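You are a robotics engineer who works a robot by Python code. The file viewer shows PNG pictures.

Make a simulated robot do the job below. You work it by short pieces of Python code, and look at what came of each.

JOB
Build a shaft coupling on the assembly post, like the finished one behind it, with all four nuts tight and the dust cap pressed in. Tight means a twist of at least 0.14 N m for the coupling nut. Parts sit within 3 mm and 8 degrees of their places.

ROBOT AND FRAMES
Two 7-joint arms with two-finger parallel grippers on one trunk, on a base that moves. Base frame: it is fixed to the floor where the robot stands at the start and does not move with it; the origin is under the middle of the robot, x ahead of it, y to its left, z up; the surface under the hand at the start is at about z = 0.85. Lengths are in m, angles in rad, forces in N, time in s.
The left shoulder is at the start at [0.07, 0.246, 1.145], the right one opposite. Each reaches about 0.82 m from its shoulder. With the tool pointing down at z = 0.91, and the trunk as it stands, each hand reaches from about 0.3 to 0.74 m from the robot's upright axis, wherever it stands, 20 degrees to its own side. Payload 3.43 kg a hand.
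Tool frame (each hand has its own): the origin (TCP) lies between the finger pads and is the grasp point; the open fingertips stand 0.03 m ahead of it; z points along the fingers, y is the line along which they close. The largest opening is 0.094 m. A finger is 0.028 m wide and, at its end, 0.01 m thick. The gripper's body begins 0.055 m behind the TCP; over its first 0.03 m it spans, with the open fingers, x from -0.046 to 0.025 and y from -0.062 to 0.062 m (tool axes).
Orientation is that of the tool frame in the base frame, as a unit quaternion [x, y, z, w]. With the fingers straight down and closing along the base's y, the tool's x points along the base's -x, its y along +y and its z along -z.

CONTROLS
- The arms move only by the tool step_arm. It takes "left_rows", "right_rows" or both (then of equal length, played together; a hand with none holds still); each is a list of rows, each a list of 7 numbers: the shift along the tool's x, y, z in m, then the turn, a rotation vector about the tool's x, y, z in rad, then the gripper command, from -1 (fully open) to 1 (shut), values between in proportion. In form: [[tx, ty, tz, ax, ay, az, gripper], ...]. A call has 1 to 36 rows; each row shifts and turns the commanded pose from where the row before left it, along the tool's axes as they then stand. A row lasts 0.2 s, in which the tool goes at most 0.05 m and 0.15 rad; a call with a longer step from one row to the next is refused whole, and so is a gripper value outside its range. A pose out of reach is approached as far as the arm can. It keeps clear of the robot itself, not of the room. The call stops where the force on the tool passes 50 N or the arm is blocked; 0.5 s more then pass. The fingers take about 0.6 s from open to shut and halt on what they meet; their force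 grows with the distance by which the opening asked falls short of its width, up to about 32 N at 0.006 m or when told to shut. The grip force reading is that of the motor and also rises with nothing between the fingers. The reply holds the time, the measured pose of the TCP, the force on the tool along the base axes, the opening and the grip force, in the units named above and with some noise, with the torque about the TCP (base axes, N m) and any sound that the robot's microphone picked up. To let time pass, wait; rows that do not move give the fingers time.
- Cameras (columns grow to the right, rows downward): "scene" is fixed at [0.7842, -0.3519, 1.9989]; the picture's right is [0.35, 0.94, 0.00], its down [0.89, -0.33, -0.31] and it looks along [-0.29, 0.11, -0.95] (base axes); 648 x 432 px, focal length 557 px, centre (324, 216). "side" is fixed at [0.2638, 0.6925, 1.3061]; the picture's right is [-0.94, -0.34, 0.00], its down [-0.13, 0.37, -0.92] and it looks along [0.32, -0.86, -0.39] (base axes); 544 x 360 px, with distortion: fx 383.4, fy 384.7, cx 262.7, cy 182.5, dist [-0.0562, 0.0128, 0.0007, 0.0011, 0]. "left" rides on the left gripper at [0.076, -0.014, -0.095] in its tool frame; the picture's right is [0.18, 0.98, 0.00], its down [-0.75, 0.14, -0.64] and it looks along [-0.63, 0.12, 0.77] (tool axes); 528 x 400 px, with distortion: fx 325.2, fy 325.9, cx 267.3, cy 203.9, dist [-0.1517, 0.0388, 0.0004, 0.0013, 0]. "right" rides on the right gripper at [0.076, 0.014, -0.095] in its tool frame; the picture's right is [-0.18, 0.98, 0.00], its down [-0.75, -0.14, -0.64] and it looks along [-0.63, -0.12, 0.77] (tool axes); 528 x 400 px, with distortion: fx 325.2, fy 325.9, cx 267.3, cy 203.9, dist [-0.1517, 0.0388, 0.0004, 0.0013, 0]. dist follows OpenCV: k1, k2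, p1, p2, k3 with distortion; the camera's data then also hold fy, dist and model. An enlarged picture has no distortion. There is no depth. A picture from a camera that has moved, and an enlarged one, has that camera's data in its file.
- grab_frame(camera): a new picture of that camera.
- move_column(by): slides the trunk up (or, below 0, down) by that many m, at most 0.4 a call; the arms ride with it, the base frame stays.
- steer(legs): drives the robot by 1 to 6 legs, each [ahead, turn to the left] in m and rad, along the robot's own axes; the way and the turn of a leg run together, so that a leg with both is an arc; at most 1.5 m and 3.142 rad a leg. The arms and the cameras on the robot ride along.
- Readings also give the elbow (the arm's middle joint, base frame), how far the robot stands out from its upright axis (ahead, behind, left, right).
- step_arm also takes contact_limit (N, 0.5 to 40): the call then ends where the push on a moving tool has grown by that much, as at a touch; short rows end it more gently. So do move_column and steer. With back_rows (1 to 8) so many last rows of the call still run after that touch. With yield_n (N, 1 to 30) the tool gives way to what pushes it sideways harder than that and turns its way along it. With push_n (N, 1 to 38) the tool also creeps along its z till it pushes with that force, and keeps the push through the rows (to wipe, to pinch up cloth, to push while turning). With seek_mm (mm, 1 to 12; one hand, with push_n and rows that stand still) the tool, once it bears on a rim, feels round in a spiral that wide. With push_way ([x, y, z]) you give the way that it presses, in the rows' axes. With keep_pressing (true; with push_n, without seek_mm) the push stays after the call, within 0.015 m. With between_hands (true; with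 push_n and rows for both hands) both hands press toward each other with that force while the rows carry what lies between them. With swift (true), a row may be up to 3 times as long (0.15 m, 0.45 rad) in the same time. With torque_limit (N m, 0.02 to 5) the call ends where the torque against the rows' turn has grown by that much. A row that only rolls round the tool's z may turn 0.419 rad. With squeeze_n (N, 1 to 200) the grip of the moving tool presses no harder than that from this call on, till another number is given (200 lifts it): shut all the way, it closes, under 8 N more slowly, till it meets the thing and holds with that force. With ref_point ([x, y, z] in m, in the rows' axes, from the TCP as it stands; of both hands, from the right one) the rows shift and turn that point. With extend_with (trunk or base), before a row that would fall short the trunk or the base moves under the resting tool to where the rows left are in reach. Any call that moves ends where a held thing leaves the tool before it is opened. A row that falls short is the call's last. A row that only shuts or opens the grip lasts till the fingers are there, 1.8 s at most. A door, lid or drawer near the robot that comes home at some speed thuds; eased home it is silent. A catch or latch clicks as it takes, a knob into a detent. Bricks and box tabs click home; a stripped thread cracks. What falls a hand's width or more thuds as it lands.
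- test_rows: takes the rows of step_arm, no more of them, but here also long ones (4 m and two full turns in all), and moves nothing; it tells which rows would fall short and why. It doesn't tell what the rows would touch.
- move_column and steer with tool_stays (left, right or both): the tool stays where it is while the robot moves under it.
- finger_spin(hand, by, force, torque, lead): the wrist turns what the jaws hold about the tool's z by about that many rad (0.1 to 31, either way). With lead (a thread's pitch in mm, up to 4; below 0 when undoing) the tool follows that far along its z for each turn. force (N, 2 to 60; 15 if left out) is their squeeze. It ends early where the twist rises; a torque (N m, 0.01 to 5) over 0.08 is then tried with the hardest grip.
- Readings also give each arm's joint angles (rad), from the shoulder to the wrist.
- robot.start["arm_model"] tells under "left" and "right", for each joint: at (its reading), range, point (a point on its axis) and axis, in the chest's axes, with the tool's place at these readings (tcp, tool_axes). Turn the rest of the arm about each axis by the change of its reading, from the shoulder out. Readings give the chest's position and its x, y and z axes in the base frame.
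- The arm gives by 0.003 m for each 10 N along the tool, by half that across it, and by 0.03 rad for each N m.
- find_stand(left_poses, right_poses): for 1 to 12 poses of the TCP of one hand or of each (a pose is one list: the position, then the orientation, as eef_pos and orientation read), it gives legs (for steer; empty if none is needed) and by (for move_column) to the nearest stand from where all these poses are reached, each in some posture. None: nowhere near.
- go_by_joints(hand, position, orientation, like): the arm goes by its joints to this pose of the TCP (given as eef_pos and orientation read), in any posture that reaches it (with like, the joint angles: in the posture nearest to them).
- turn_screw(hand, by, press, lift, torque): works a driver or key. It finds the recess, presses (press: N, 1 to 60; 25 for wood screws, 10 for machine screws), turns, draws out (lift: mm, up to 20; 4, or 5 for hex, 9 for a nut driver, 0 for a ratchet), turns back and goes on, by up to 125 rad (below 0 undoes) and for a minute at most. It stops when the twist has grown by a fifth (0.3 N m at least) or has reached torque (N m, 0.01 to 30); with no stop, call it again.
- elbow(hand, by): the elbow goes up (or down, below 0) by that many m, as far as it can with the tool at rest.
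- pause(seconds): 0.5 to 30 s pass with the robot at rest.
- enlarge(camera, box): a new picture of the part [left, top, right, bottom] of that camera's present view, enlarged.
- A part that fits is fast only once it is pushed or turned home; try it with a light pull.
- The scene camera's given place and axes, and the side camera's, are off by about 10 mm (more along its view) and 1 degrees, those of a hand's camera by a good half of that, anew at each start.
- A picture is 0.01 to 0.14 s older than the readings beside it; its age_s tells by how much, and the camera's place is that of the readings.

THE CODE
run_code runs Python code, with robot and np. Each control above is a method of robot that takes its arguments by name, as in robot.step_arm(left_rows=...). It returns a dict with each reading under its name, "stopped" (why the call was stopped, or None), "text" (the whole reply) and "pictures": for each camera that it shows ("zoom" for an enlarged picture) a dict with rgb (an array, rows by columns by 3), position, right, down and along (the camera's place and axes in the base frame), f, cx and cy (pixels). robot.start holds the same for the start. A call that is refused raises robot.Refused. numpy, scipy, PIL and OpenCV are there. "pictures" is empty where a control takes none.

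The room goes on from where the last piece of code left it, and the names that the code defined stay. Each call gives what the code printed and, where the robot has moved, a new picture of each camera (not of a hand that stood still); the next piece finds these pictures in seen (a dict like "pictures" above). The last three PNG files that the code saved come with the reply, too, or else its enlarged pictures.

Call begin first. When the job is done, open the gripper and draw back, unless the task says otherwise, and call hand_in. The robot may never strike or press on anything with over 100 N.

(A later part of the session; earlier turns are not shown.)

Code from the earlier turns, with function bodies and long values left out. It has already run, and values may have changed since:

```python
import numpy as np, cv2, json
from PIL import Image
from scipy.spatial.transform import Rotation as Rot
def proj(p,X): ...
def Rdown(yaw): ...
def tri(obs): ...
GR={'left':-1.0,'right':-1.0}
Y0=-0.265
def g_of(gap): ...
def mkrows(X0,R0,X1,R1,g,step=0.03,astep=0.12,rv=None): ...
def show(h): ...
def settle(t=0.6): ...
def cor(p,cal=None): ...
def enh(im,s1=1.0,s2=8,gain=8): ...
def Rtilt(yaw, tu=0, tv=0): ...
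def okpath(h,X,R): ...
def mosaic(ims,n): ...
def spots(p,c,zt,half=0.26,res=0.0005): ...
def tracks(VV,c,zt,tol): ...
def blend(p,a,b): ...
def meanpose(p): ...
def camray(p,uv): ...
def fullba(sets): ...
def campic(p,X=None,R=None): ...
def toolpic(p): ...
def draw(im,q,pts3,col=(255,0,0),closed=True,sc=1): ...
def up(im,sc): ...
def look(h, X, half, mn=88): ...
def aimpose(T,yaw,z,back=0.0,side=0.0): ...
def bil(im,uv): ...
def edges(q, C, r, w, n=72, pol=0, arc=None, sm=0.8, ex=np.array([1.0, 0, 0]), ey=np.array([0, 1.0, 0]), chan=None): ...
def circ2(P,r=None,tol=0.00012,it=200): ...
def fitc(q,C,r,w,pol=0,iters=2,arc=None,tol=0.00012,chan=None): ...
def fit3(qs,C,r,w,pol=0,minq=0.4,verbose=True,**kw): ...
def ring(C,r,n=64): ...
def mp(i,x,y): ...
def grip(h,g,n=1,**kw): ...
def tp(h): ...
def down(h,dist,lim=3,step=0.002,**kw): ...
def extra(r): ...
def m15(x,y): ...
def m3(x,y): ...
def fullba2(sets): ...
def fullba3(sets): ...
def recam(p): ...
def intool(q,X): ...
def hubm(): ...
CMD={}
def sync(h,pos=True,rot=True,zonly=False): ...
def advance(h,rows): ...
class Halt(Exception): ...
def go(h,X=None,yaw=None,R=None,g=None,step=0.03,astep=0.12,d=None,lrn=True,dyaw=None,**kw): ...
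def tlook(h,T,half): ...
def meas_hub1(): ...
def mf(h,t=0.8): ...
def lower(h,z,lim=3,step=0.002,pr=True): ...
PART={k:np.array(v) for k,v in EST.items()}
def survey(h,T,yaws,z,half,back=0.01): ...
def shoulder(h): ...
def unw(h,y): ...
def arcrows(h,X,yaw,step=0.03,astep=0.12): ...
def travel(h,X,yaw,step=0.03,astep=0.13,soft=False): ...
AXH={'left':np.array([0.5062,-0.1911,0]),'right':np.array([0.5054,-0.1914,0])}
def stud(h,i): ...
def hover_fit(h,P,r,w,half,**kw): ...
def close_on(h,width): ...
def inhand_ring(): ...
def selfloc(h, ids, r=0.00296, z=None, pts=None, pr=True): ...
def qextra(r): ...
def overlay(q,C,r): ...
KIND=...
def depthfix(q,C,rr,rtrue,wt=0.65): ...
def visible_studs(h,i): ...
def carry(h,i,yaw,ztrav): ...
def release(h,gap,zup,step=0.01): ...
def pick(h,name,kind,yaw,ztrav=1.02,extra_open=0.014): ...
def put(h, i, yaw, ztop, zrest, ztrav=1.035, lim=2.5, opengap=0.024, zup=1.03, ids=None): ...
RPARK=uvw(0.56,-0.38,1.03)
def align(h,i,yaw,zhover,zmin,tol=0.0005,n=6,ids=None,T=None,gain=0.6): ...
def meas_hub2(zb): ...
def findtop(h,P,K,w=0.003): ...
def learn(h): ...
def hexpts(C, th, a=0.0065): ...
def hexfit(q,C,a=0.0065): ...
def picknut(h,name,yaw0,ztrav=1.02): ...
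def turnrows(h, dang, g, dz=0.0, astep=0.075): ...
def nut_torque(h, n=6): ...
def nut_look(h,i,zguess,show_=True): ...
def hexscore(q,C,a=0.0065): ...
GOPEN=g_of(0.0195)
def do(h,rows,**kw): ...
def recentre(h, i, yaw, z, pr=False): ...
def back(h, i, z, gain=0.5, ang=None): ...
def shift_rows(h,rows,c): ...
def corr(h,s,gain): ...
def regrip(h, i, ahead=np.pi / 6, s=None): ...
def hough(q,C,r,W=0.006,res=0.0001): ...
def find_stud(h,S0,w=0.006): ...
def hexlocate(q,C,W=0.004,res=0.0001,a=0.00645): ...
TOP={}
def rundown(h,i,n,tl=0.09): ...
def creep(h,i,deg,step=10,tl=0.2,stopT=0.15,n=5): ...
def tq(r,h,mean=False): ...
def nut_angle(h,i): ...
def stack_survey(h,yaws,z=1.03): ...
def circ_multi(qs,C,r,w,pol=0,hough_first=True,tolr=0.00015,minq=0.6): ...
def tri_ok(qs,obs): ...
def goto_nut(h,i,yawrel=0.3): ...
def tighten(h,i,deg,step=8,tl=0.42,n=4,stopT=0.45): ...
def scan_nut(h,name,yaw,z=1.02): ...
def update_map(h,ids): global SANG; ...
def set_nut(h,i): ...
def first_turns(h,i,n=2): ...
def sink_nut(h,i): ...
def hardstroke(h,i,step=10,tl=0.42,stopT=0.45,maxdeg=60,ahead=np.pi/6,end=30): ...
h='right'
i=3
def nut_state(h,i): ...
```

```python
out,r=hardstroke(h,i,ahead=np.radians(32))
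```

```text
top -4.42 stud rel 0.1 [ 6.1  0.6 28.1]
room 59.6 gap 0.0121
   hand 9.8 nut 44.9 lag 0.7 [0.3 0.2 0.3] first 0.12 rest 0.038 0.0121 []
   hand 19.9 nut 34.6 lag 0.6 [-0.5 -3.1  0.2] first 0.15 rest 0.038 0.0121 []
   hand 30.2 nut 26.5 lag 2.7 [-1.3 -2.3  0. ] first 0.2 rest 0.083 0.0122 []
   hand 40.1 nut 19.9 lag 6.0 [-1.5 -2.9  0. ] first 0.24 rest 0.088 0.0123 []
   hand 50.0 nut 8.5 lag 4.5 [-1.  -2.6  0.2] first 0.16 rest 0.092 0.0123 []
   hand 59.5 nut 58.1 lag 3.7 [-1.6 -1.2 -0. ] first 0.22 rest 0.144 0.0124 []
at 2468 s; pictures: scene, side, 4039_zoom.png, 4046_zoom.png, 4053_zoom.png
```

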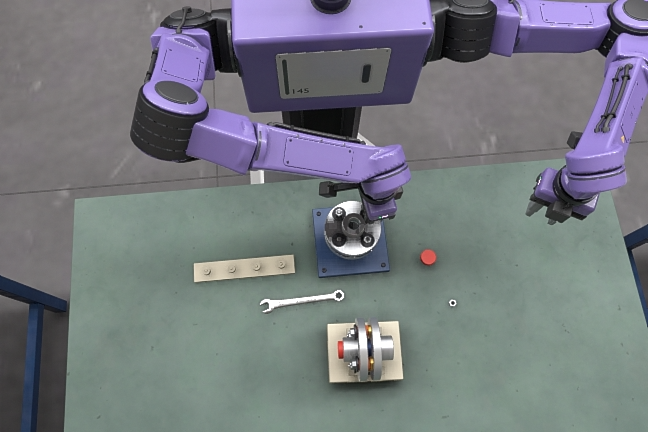

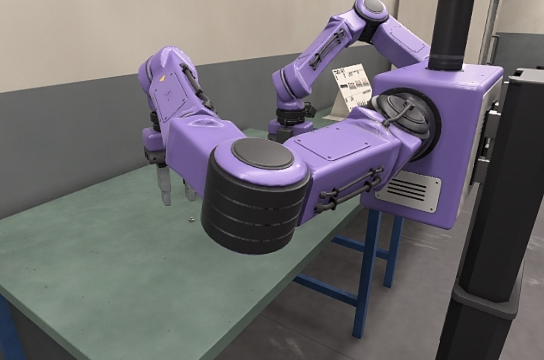

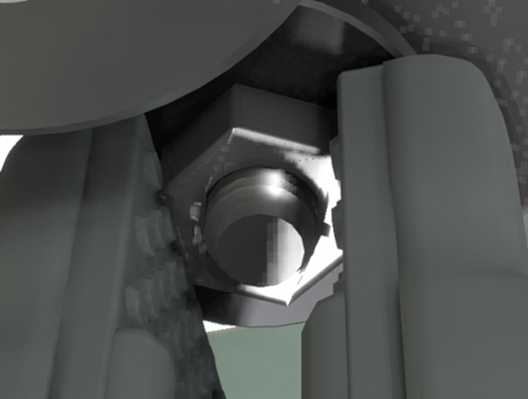

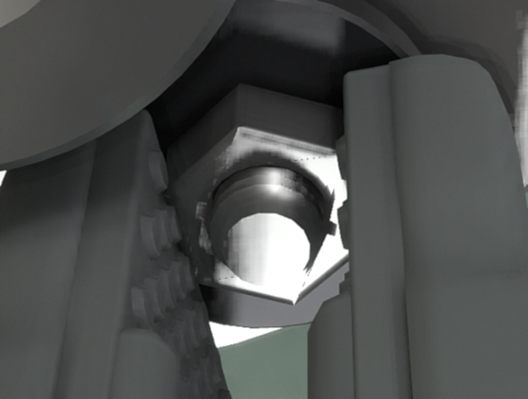

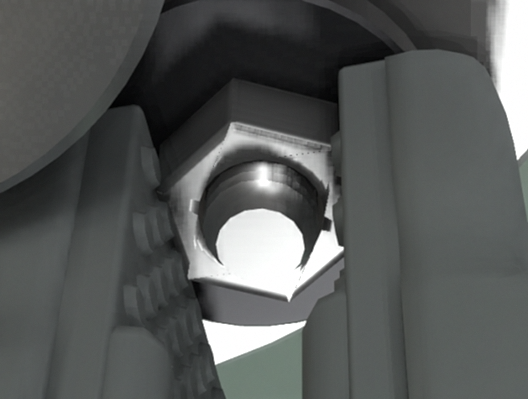

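```python
out,r=hardstroke(h,i,ahead=np.radians(32))
```

```text
top -4.52 stud rel -1.9 [ 5.8 -0.3 28.6]
room 63.5 gap 0.0122
   hand 9.9 nut 52.3 lag 4.3 [-0.2  0.2  0.2] first 0.21 rest 0.105 0.0123 []
   hand 19.9 nut 45.6 lag 7.6 [-1.2 -2.5  0.1] first 0.26 rest 0.077 0.0124 []
   hand 29.8 nut 40.2 lag 12.1 [ 0.2 -0.   0.5] first 0.28 rest 0.076 0.0133 []
   hand 39.6 nut 39.9 lag 21.6 [0.2 0.3 0.6] first 0.2 rest 0.111 0.0137 []
at 2491 s; pictures: scene, right, side, 4082_zoom.png, 4089_zoom.png, 4096_zoom.png
```

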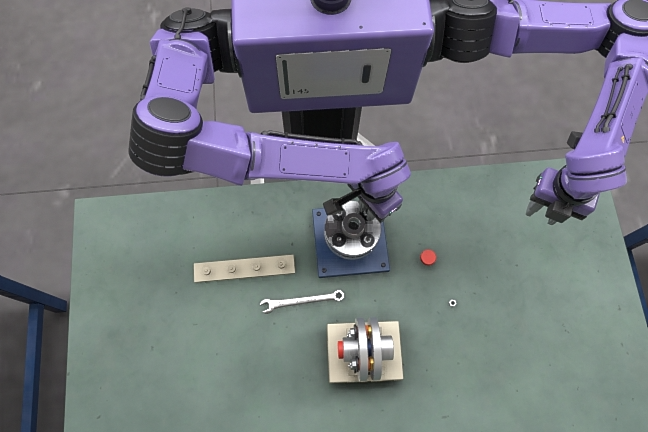

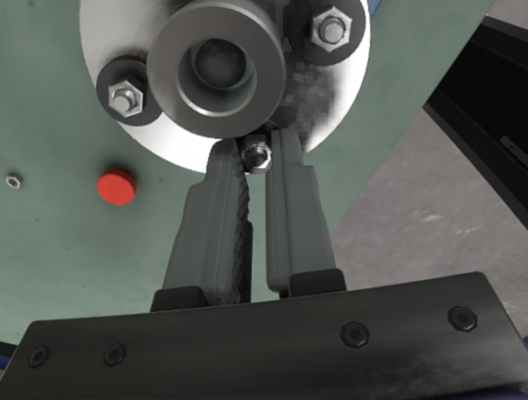

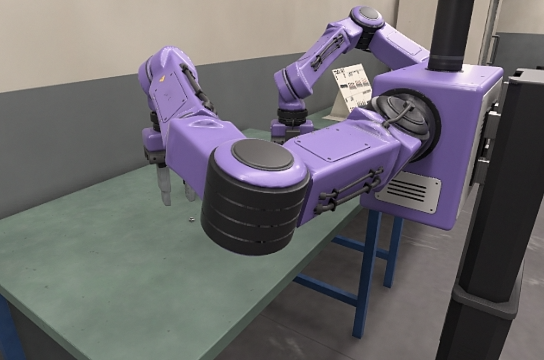

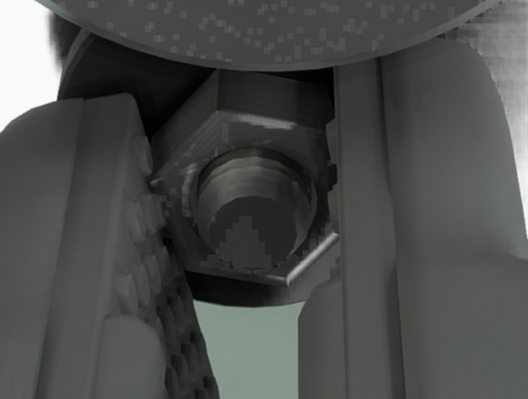

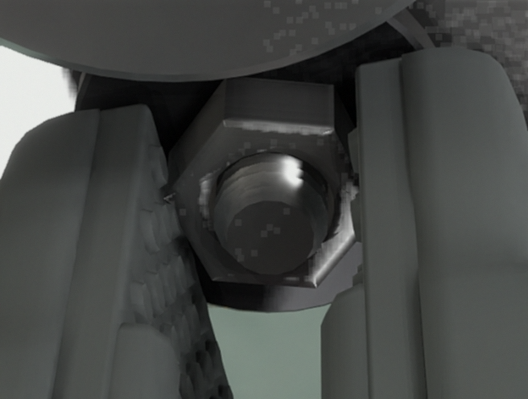

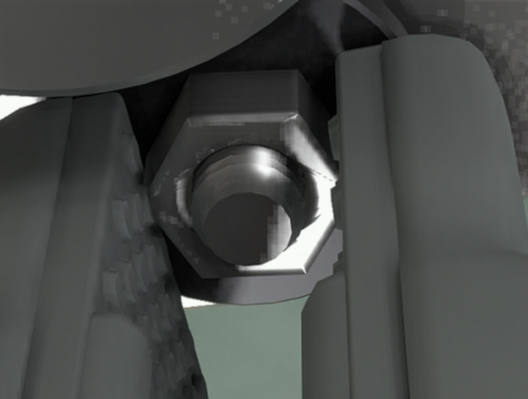

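```python
grip(h,GOPEN);settle(0.5)
r=do(h,turnrows(h,-np.radians(-10),GOPEN,astep=0.13));settle(0.7)
s=nut_state(h,i);print(s['src'],s['hs'],s['top'],s['t'],np.degrees(s['rel']),np.degrees(s['flat'])%60)
ims=[s['im']]
go(h,[None,None,1.02],lrn=False)
i=2;TOP[2]=-0.0041
goto_nut(h,2,0.0)
s=nut_state(h,i);print(s['src'],s['hs'],s['top'],s['t'],np.degrees(s['rel']),np.degrees(s['flat'])%60);ims.append(s['im'])
Image.fromarray(mosaic(ims,2)).save('b.png')
```

```text
stud 0.9207479 -0.004620340098171027 [ 0.0068 -0.0003  0.0283] -27.692617415031222 40.0
lower right free  [] X [ 0.5456 -0.1726  0.9858] dCMD [-0.8  0.6 -0.8] F [0.05 0.09 0.1 ] T [0.02, -0.03, -0.03] gap 0.0195
stud 0.9867047 -0.00405000000000022 [ 0.0063 -0.0004  0.0269] -2.6458812473435938 52.0
at 2504 s; pictures: scene, right, side, b.png
```

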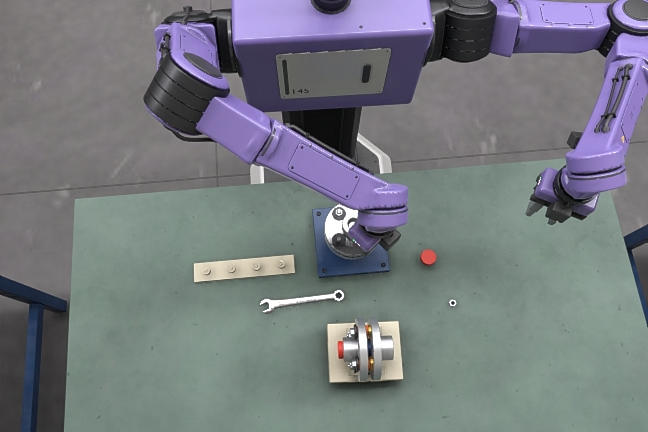

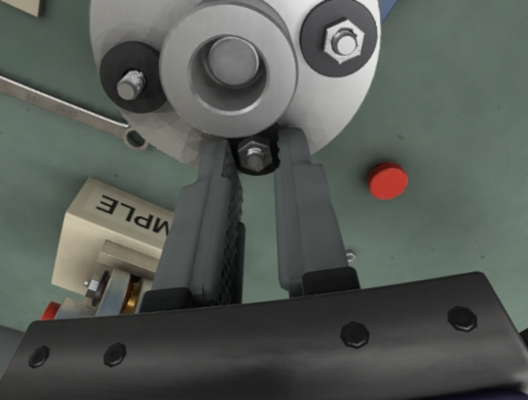

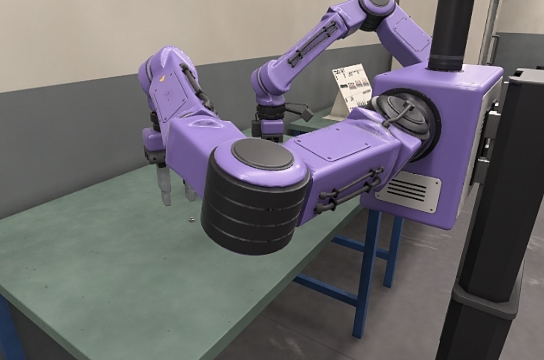

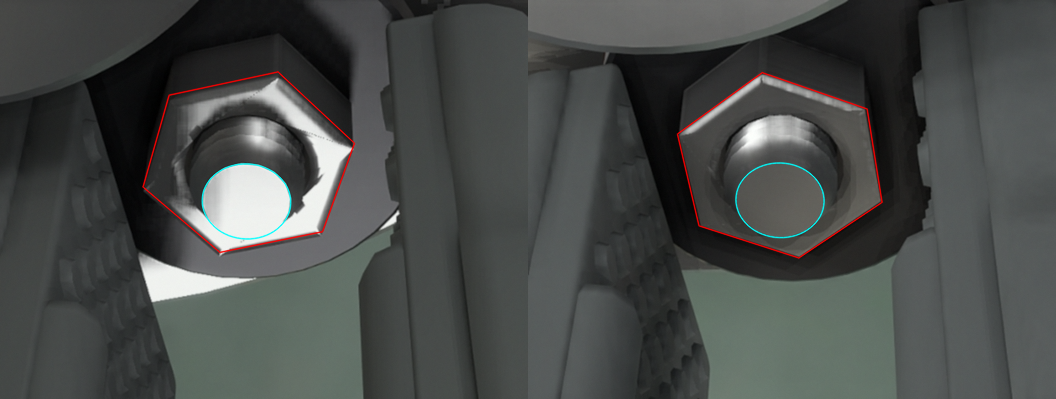

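```python
out,r=hardstroke(h,i,step=8,ahead=np.radians(30))
```

```text
top -3.9 stud rel 0.0 [ 6.   0.6 27.4]
room 27.5 gap 0.0122
   hand 8.0 nut 49.0 lag 5.2 [-0.4 -0.7  0.3] first 0.21 rest 0.117 0.0123 []
   hand 16.1 nut 45.8 lag 10.0 [-1.4  2.3  0. ] first 0.26 rest 0.125 0.0127 []
   hand 23.9 nut 43.9 lag 16.1 [0.3 2.  0.2] first 0.21 rest 0.14 0.0131 []
at 2519 s; pictures: scene, right, side, 4135_zoom.png, 4142_zoom.png, 4149_zoom.png
```

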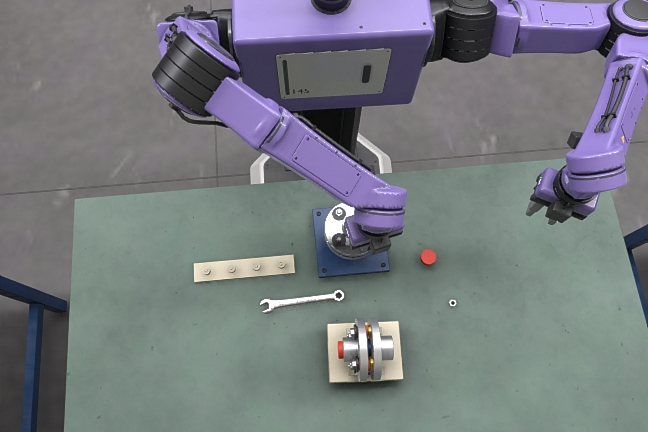

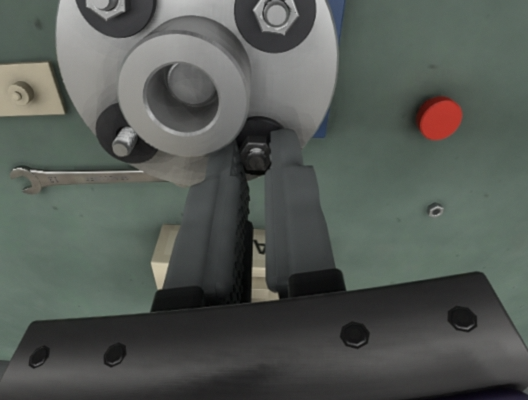

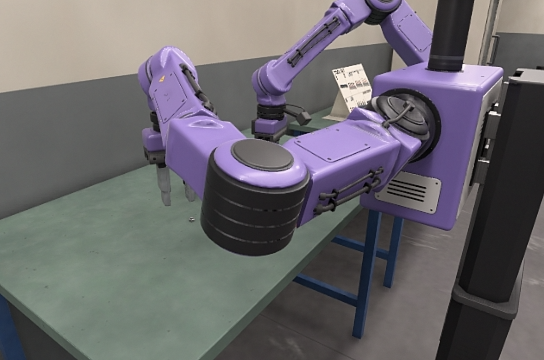

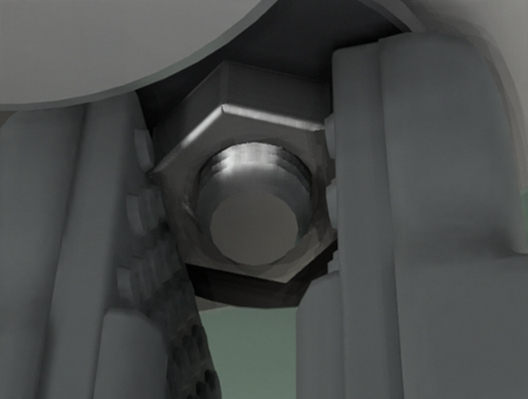

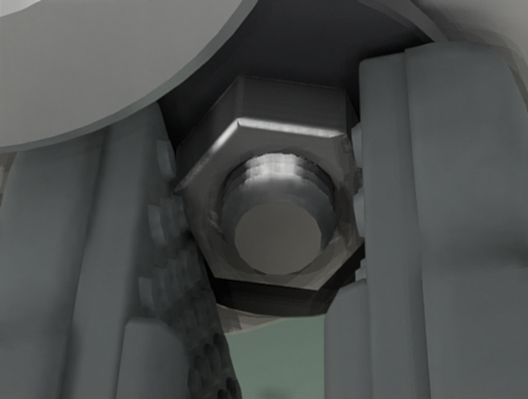

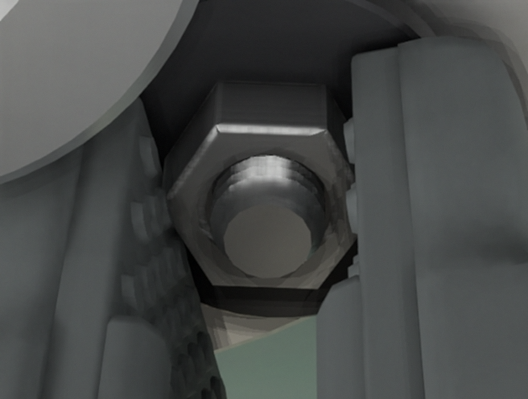

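```python
grip(h,GOPEN);settle(0.5)
r=do(h,turnrows(h,-np.radians(20),GOPEN,astep=0.13));settle(0.5)
go(h,[None,None,1.03],lrn=False)
print(KIND)
```

```text
{'sleeve': {'top': 0.877, 'r': 0.00433, 'pol': 1, 'chan': None, 'width': 0.013, 'tip': 0.86, 'half': 0.02, 'H': 0.027, 'sq': 8}, 'bush': {'top': 0.869, 'r': 0.00695, 'pol': 1, 'chan': None, 'width': 0.023, 'tip': 0.857, 'half': 0.02, 'H': 0.019, 'sq': 8}, 'washer': {'top': 0.8662, 'r': 0.01385, 'pol': 1, 'chan': None, 'width': 0.028, 'tip': 0.8608, 'half': 0.022, 'H': 0.0038, 'sq': 6}, 'nut': {'top': 0.8558, 'r': 0.00432, 'pol': 1, 'chan': None, 'width': 0.013, 'tip': 0.8508, 'half': 0.012, 'H': 0.0058, 'sq': 7}}
at 2523 s; pictures: scene, right, side
```

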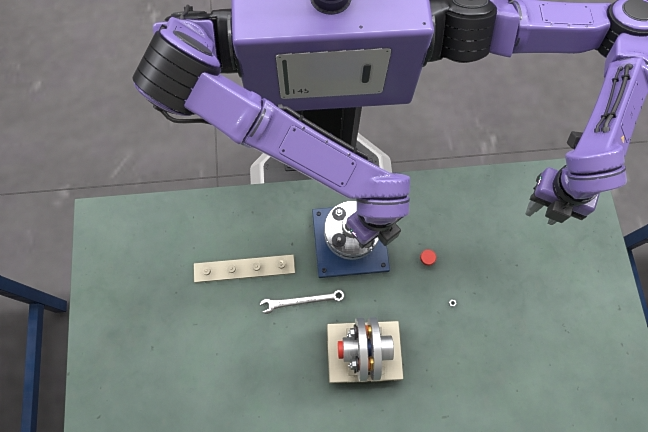

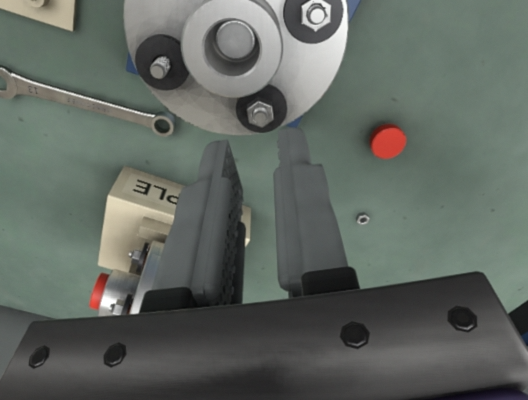

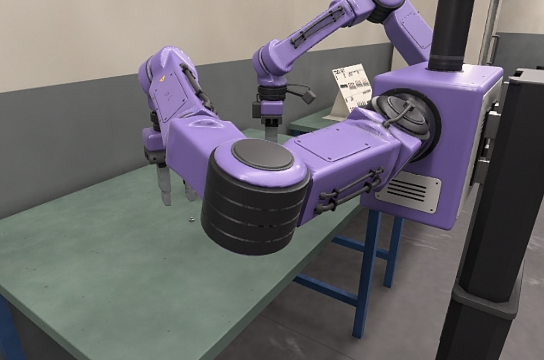

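```python
GR[h]=g_of(0.07)
SV,AV=stack_survey(h,np.radians([-20,70,160,230]))
rows_=[]
for j in range(4):
    S=stud(h,j)
    obs=[]
    for q in SV[j]:
        best=None
        for C in hough(q,S,0.00296,0.004):
            C,rr,ql,_=fitc(q,C,0.00296,0.00035,iters=1,tol=0.00008)
            sc=ql-abs(rr-0.00296)/0.0004
            if best is None or sc>best[0]: best=(sc,C,rr,ql)
        if best[0]>0.4: obs.append((q,proj(q,best[1])))
    Xs,res=tri(obs)
    print(j,'stud',Xs.round(5),len(obs),(res*1000).round(2))
    W0=Xs-[0,0,0.0102]
    Xw,rw=fit3(SV[j],W0,0.01385,0.0015,pol=0,minq=0.3)
    Xw,rw=fit3(SV[j],Xw,0.01385,0.0005,pol=0,minq=0.3)
    print('   washer - stud',((Xw-Xs)*1000).round(2))
    rows_+=[cv2.resize(overlay(q,Xw,rw),None,fx=0.6,fy=0.6) for q in SV[j]]
Image.fromarray(mosaic(rows_,4)).save('b.png')
```

```text
0 stud [ 0.4703 -0.2076  0.9657] 4 [0.27 0.4  0.33 0.3 ]
  X [ 0.4709 -0.2074  0.9551] r [13.8682 13.9255 13.7721 13.8498] res [0.3137 0.391  0.2833 0.2932] q [np.float64(0.94), np.float64(0.71), np.float64(0.57), np.float64(0.64)]
  X [ 0.4709 -0.2074  0.9552] r [13.8663 13.9095 13.7851 13.8163] res [0.3156 0.3951 0.3054 0.3194] q [np.float64(0.96), np.float64(0.72), np.float64(0.6), np.float64(0.72)]
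   washer - stud [  0.61   0.16 -10.57]
1 stud [ 0.5217 -0.2268  0.9658] 4 [0.21 0.33 0.32 0.28]
  X [ 0.5211 -0.2268  0.9554] r [13.8471 13.9245 13.8443 13.8426] res [0.1996 0.3143 0.3407 0.2832] q [np.float64(0.65), np.float64(0.93), np.float64(0.69), np.float64(0.6)]
  X [ 0.5211 -0.2268  0.9554] r [13.8487 13.924  13.8445 13.8412] res [0.2    0.3159 0.3413 0.2799] q [np.float64(0.67), np.float64(0.96), np.float64(0.74), np.float64(0.61)]
   washer - stud [ -0.64  -0.04 -10.41]
2 stud [ 0.5409 -0.1754  0.9659] 4 [0.2  0.23 0.17 0.25]
  X [ 0.5411 -0.1748  0.9552] r [13.8727 13.8898 13.842  13.9016] res [0.1971 0.2202 0.1973 0.2813] q [np.float64(0.79), np.float64(0.68), np.float64(0.72), np.float64(0.85)]
  X [ 0.5411 -0.1748  0.9552] r [13.8551 13.8908 13.8411 13.8974] res [0.2155 0.2305 0.192  0.2816] q [np.float64(0.79), np.float64(0.68), np.float64(0.72), np.float64(0.94)]
   washer - stud [  0.22   0.59 -10.65]
3 stud [ 0.4895 -0.1562  0.9658] 4 [0.24 0.39 0.22 0.27]
  X [ 0.4902 -0.1564  0.9553] r [13.87   13.6109 13.8939 13.8912] res [0.1665 0.2806 0.1958 0.2581] q [np.float64(0.97), np.float64(0.67), np.float64(0.64), np.float64(0.64)]
  X [ 0.4902 -0.1564  0.9553] r [13.8694 13.5998 13.8829 13.882 ] res [0.1682 0.2873 0.1975 0.2606] q [np.float64(0.99), np.float64(0.71), np.float64(0.69), np.float64(0.67)]
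   washer - stud [  0.72  -0.21 -10.53]
at 2537 s; pictures: scene, right, side, b.png
```

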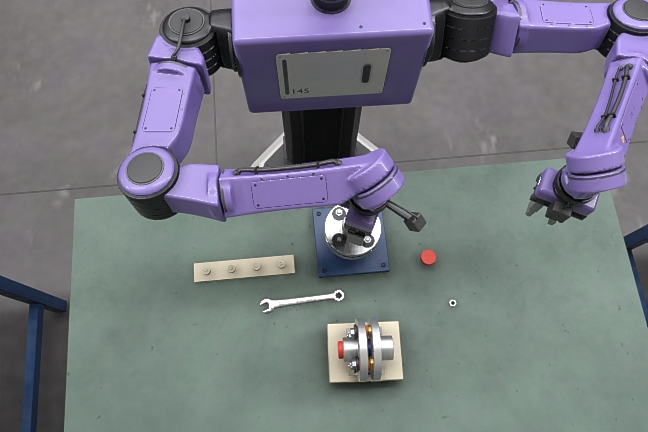

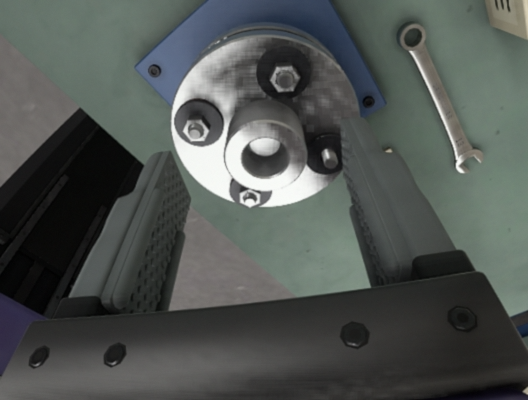

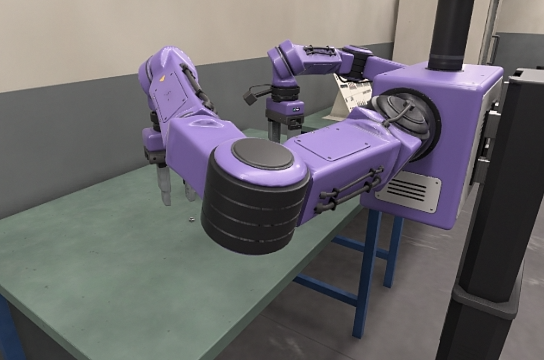

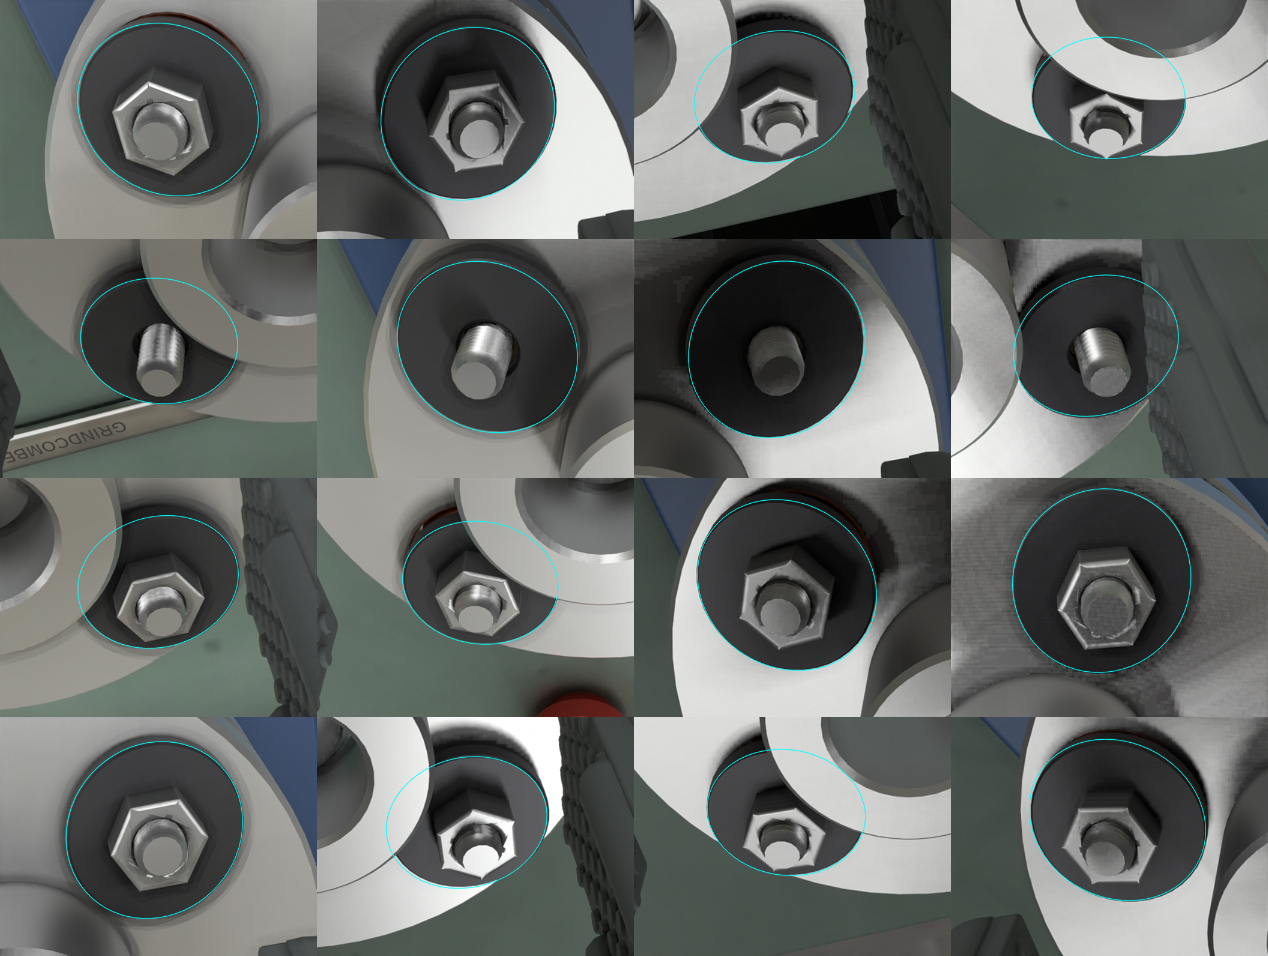

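```python
travel('right',RPARK,Y0+1.57)
def viewpose(h,T,phi,elev,dist,tilt):
    R=Rdown(phi+np.pi)*Rot.from_rotvec([0,-tilt,0])
    cp=np.array(T)+dist*np.array([np.cos(phi)*np.cos(elev),np.sin(phi)*np.cos(elev),np.sin(elev)])
    off=np.array([0.076,-0.014 if h=='left' else 0.014,-0.095])
    return cp-R.apply(off),R
T=np.array([0.515,-0.166,0.958])
for phi in [50,70,90]:
  for tilt in [35,45,55]:
    X,R=viewpose('left',T,np.radians(phi),np.radians(8),0.23,np.radians(tilt))
    rows=mkrows(*CMD['left'],X,R,-1,0.04,0.14)
    print(phi,tilt,X.round(3),len(rows),robot.test_rows(left_rows=rows)['text'][:120])
```

```text
50 35 [ 0.597 -0.09   0.956] 12 every row is in reach
50 45 [ 0.594 -0.093  0.977] 12 every row is in reach
50 55 [ 0.594 -0.094  0.998] 13 every row is in reach
70 35 [ 0.566 -0.066  0.956] 10 every row is in reach
70 45 [ 0.565 -0.07   0.977] 10 every row is in reach
70 55 [ 0.565 -0.071  0.998] 11 every row is in reach
90 35 [ 0.529 -0.055  0.956] 8 every row is in reach
90 45 [ 0.529 -0.059  0.977] 8 every row is in reach
90 55 [ 0.529 -0.06   0.998] 9 every row is in reach
at 2541 s; pictures: scene, right, side
```

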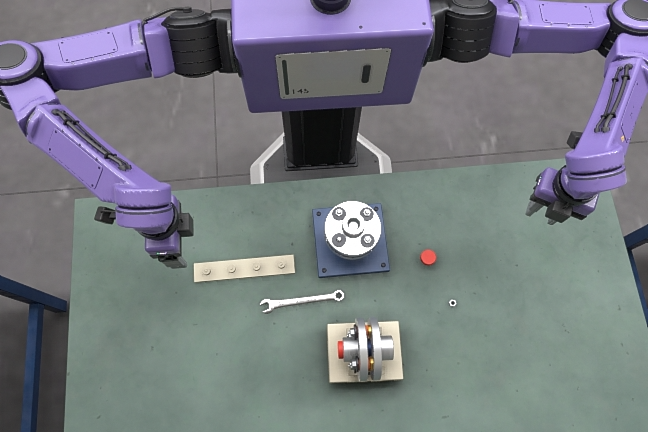

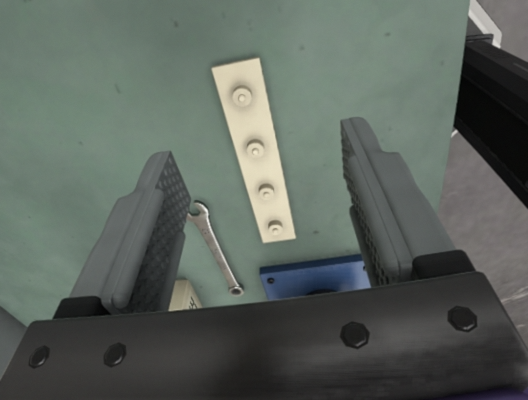

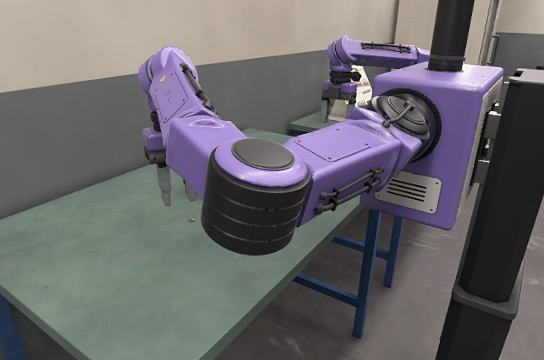

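```python
h='left'
X,R=viewpose('left',T,np.radians(70),np.radians(5),0.22,np.radians(50))
print(X)
GR[h]=-1
go(h,X+[0.01,0.04,0.04],R=R,lrn=False);go(h,X,R=R,lrn=False);settle(1.0)
ims=[]
for j in [2,3,0,1]:
    q=look(h,stud(h,j)-[0,0,0.008],0.016);ims.append(q['rgb'][::-1,::-1])
Image.fromarray(mosaic(ims,2)).save('b.png')
q=look(h,[*AXH[h][:2],0.945],0.05);Image.fromarray(cv2.resize(q['rgb'][::-1,::-1],None,fx=2,fy=2)).save('a.png')
```

```text
[ 0.5615 -0.0791  0.9743]
at 2546 s; pictures: scene, left, side, b.png, a.png
```

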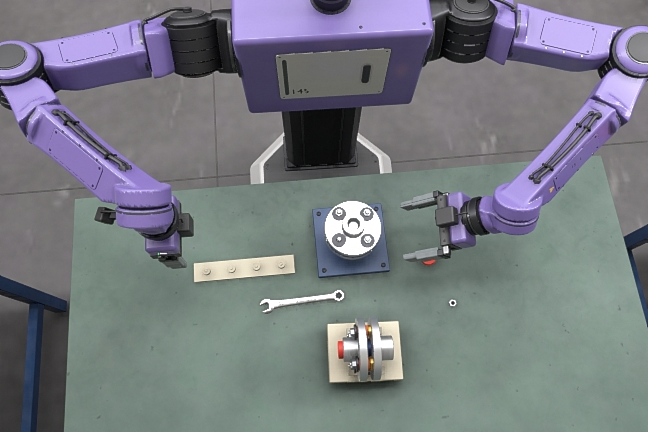

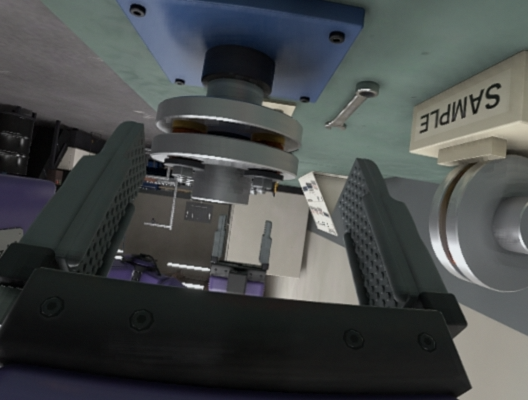

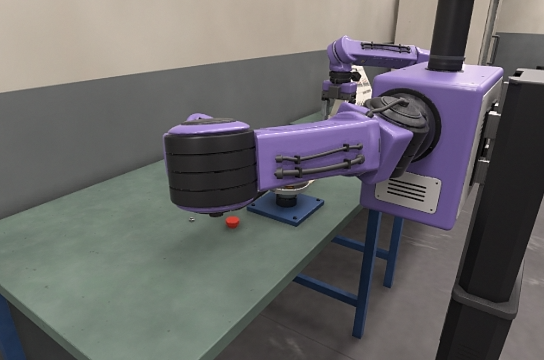

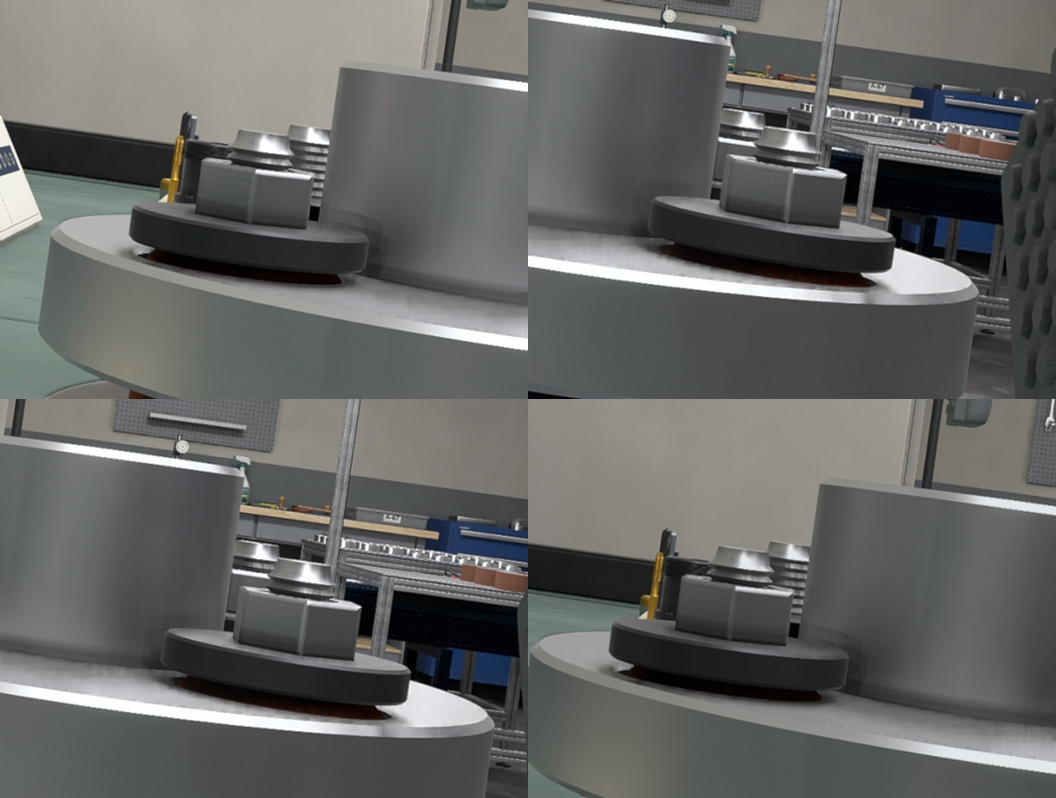

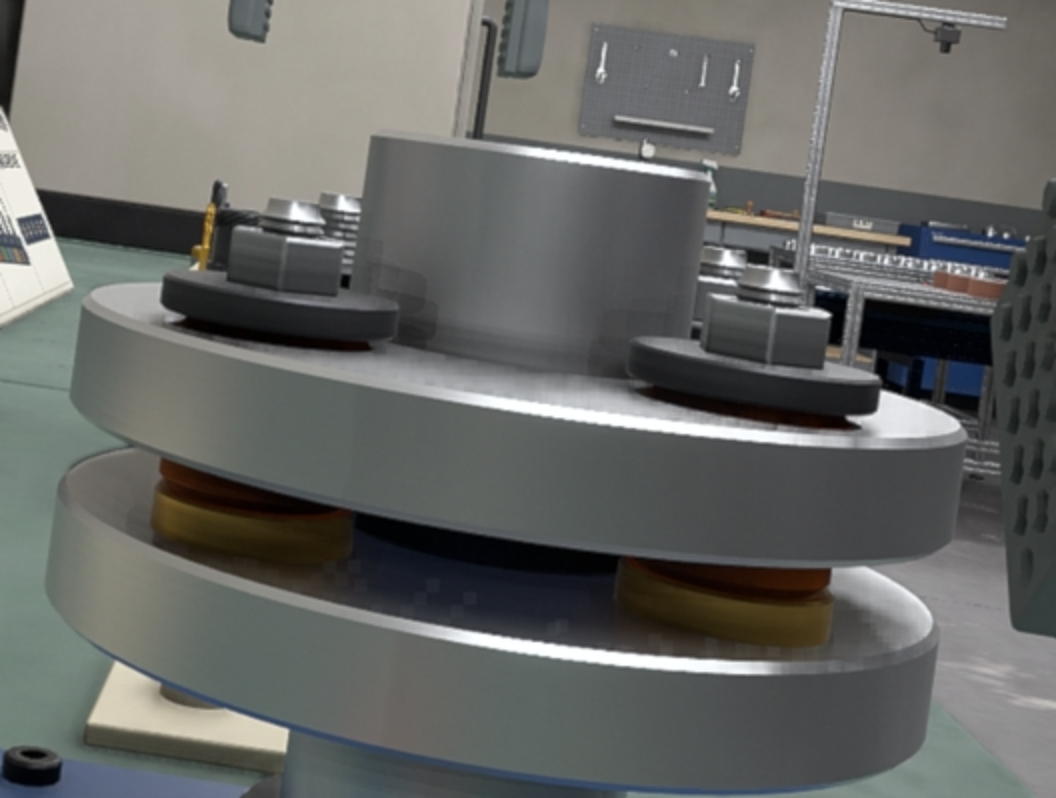

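```python
go(h,X+[0.015,0.05,0.05],R=R,lrn=False)
go(h,[None,None,1.03],yaw=np.radians(-110),lrn=False);settle(0.5);print(learn(h));show(h)
print(PART['n3'])
for yw in [-110,-80,-50,-20]:
    rows=arcrows(h,[PART['n3'][0],PART['n3'][1],1.02],np.radians(yw),0.05,0.15)
    rows=rows+[[0,0,0.035,0,0,0,0]]*4
    print(yw,len(rows),robot.test_rows(left_rows=rows)['text'][:200])
```

```text
True
left X [ 0.5751 -0.0293  1.0317] yaw -1.915 zax [ 0.0028 -0.0005 -1.    ] F [0.4, -0.1, -0.1] T [-0.04, -0.03, 0.01] gap 0.0941 gf 0.0 q [2.272, 1.031, 1.077, 2.21, -0.675, -1.773, -0.012] chestz 1.1462
[ 0.7039 -0.0396  0.855 ]
-110 7 every row is in reach
-80 8 every row is in reach
-50 11 every row is in reach
-20 15 every row is in reach
at 2550 s; pictures: scene, left, side
```

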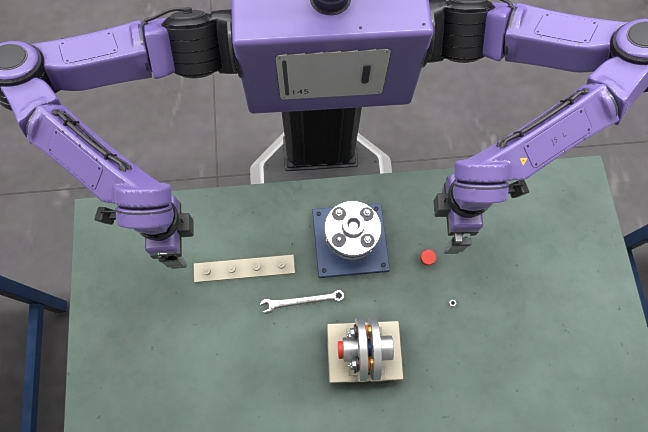

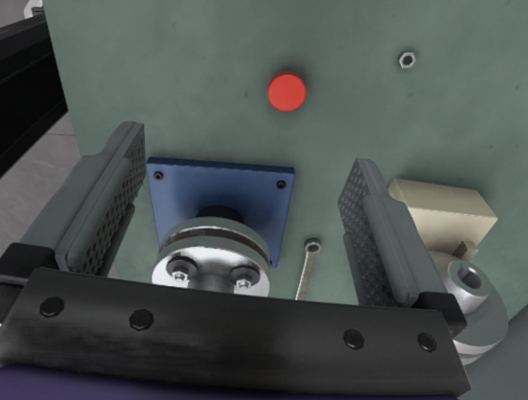

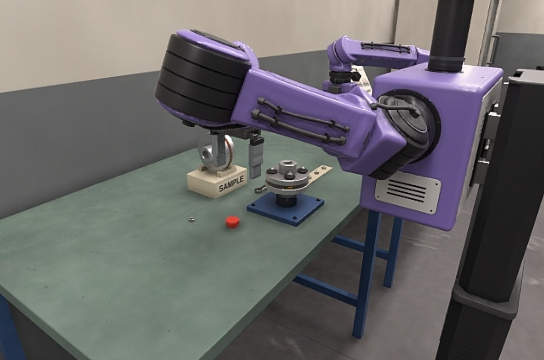

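```python
try: picknut('left','n3',np.radians(-70))
except Halt as e: print('HALT',e)
```

```text
hover [ 0.7035 -0.0416  0.8558] 4.33 1.0 flat 25.5 2.07
off mm [-1.7427  1.5702 40.6157]
lower left STOP  [] X [ 0.7072 -0.047   0.8809] dCMD [-0.4  0.7  0. ] F [-0.1   0.21  0.69] T [0.02, 0.0, -0.02] gap 0.0271
F [0.09 0.01 0.06]
before close [ 7.4687 -1.4962 25.1905] 4.321 1.0 flat 30.0
closed 0.0129 5.0 []
in hand [ 6.8661 -0.0382 25.1746] 4.332 0.93 0.0129
IH [ 6.8661 -0.0382 30.9746]
at 2569 s; pictures: scene, left, side, a.png
```

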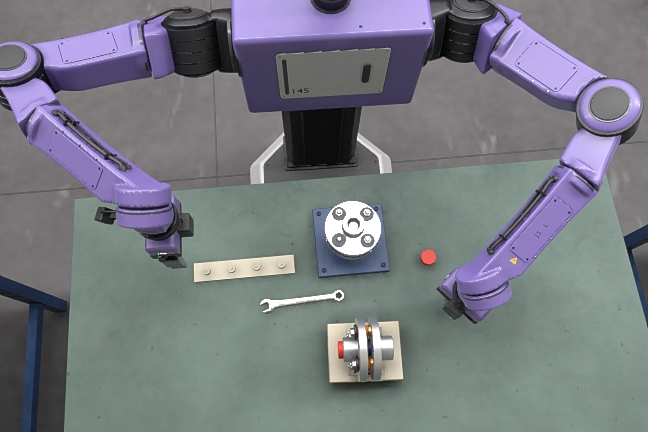

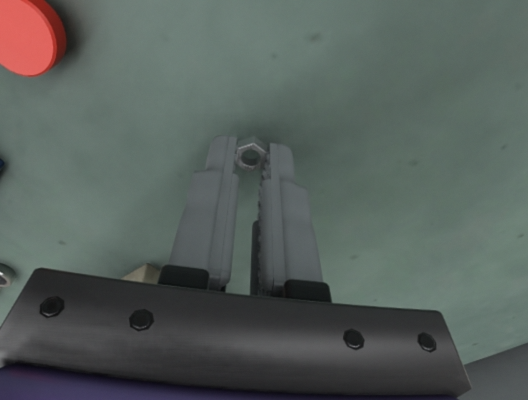

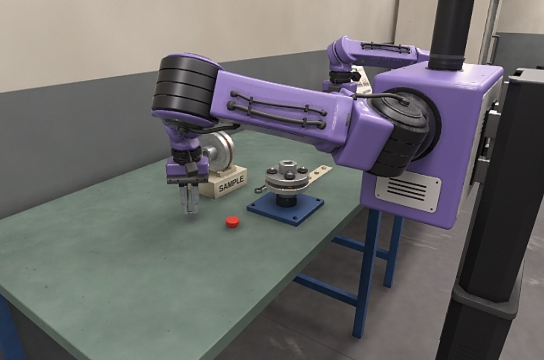

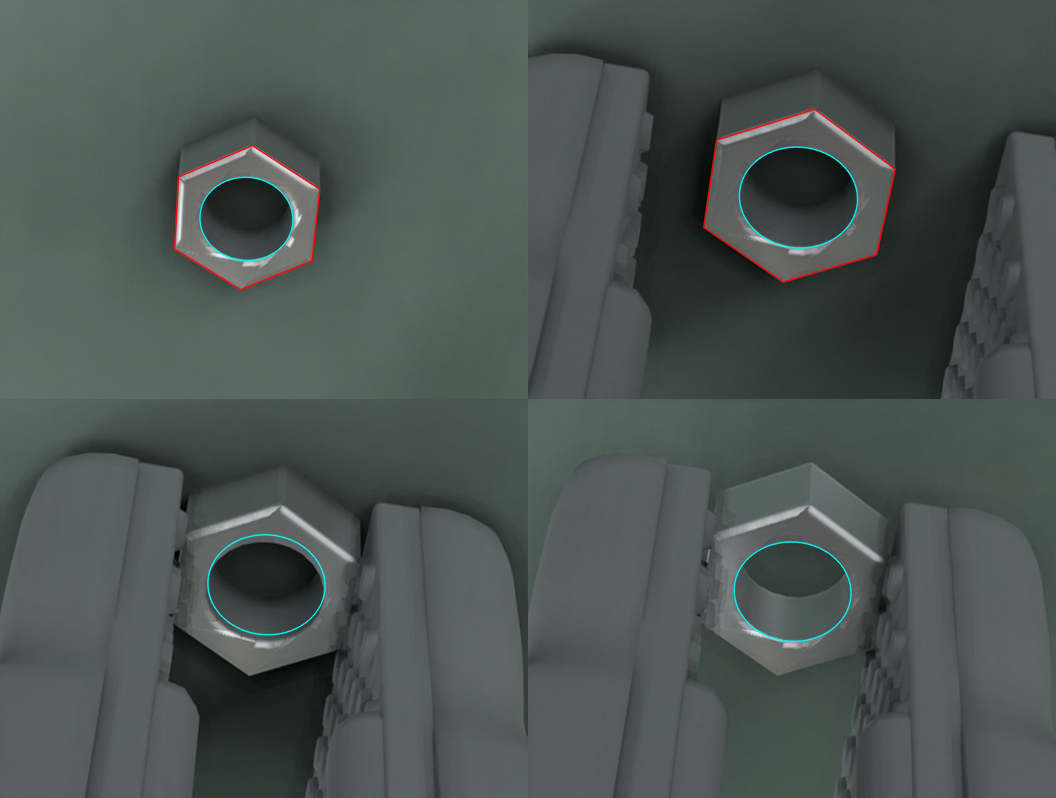

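```python
h='left';i=1
try: set_nut(h,i)
except Halt as e: print('HALT',e)
```

```text
map turned by 0.12 now 24.58 [1, 2, 0]
  selfloc n 1 true-CMD [ 0.11  0.72 -0.  ] true-read [-0.29  1.81  0.16] tilt [-0.0007 -0.0001]
  err mm [0.14 0.48 6.01]
  selfloc n 1 true-CMD [-0.34  0.75 -0.45] true-read [0.56 0.75 0.77] tilt [ 0.0003 -0.0002]
  err mm [-0.36  0.21  4.25]
lower left STOP  [] X [ 0.5289 -0.2317  0.9917] dCMD [ 1.  -0.9  0. ] F [ 2.2  -0.49  0.65] T [0.01, -0.09, 0.04] gap 0.0129
nut bottom below stud top mm 5.59
at 2586 s; pictures: scene, left, side, b.png
```

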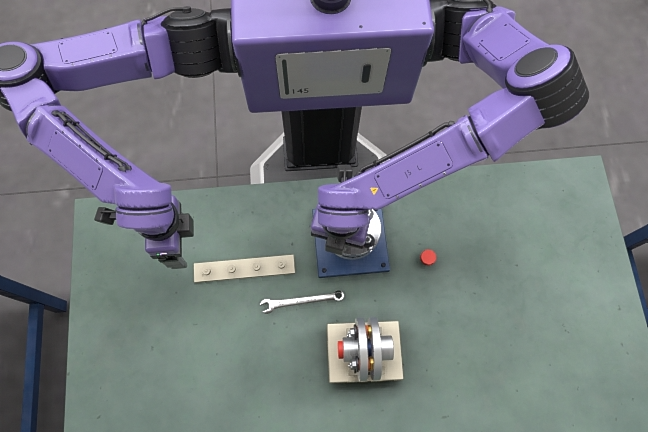

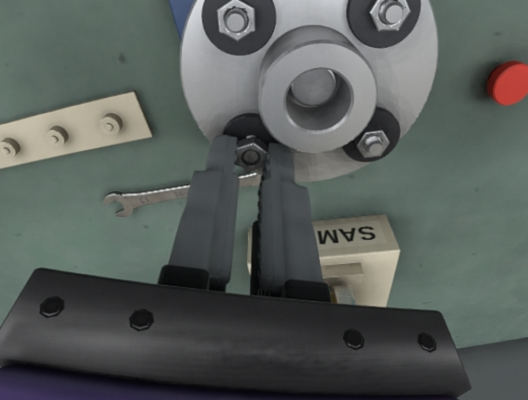

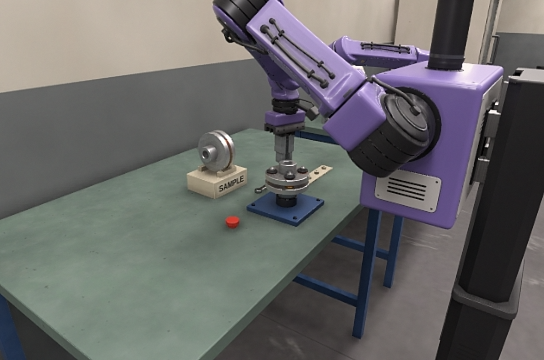

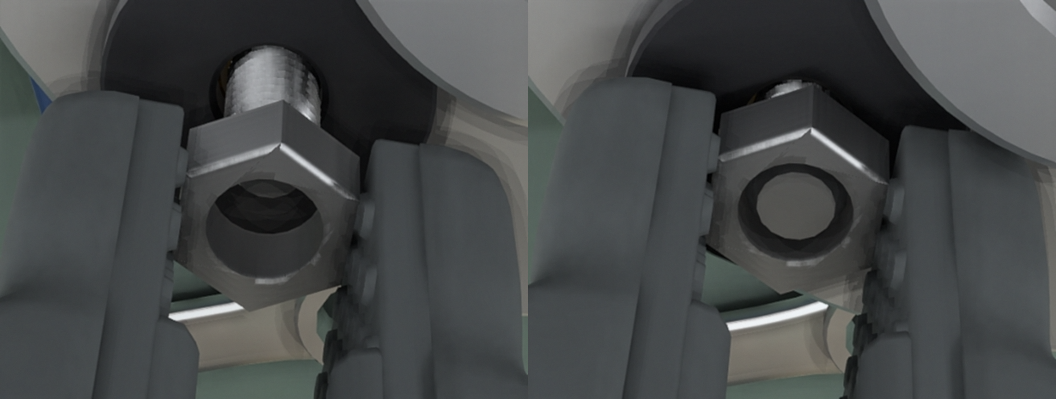

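```python
try:
    first_turns(h,i,n=2)
    r=rundown(h,i,4)
except Halt as e: print('HALT',e)
print(TOP)
```

```text
F [ 1.285 -0.22   2.97 ] T 0.024 []
top 0.9 stud [ 6.5 -0.1 24.4] -2
F [ 0.41  -0.77   3.165] T 0.018 []
0 stud 0.84 top 0.4 t [6.3 0.4] rel 0 gap 0.0125 0.0124 turned 60 F [ 2.2  2.1 -0. ] T 0.018 q2 0.25 
1 stud 0.86 top 0.5 t [5.2 0.1] rel 0 gap 0.0125 0.0125 turned 60 F [-0.1  0.2  0.2] T 0.009 q2 0.251 
2 stud 0.9 top -0.1 t [ 7.  -0.3] rel -2 gap 0.0128 0.0127 turned 60 F [ 0.4 -0.1 -2. ] T -0.012 q2 0.257 
3 stud 0.91 top 0.1 t [6.4 0.5] rel 0 gap 0.0126 0.0125 turned 60 F [ 0.6 -0.3  0.2] T -0.001 q2 0.25 
{2: np.float64(-0.003950000000000266), 0: np.float64(-0.004499999999999955), 3: np.float64(-0.004570340098170958), 1: np.float64(-0.0001333086081020765)}
at 2643 s; pictures: scene, left, side, a.png
```

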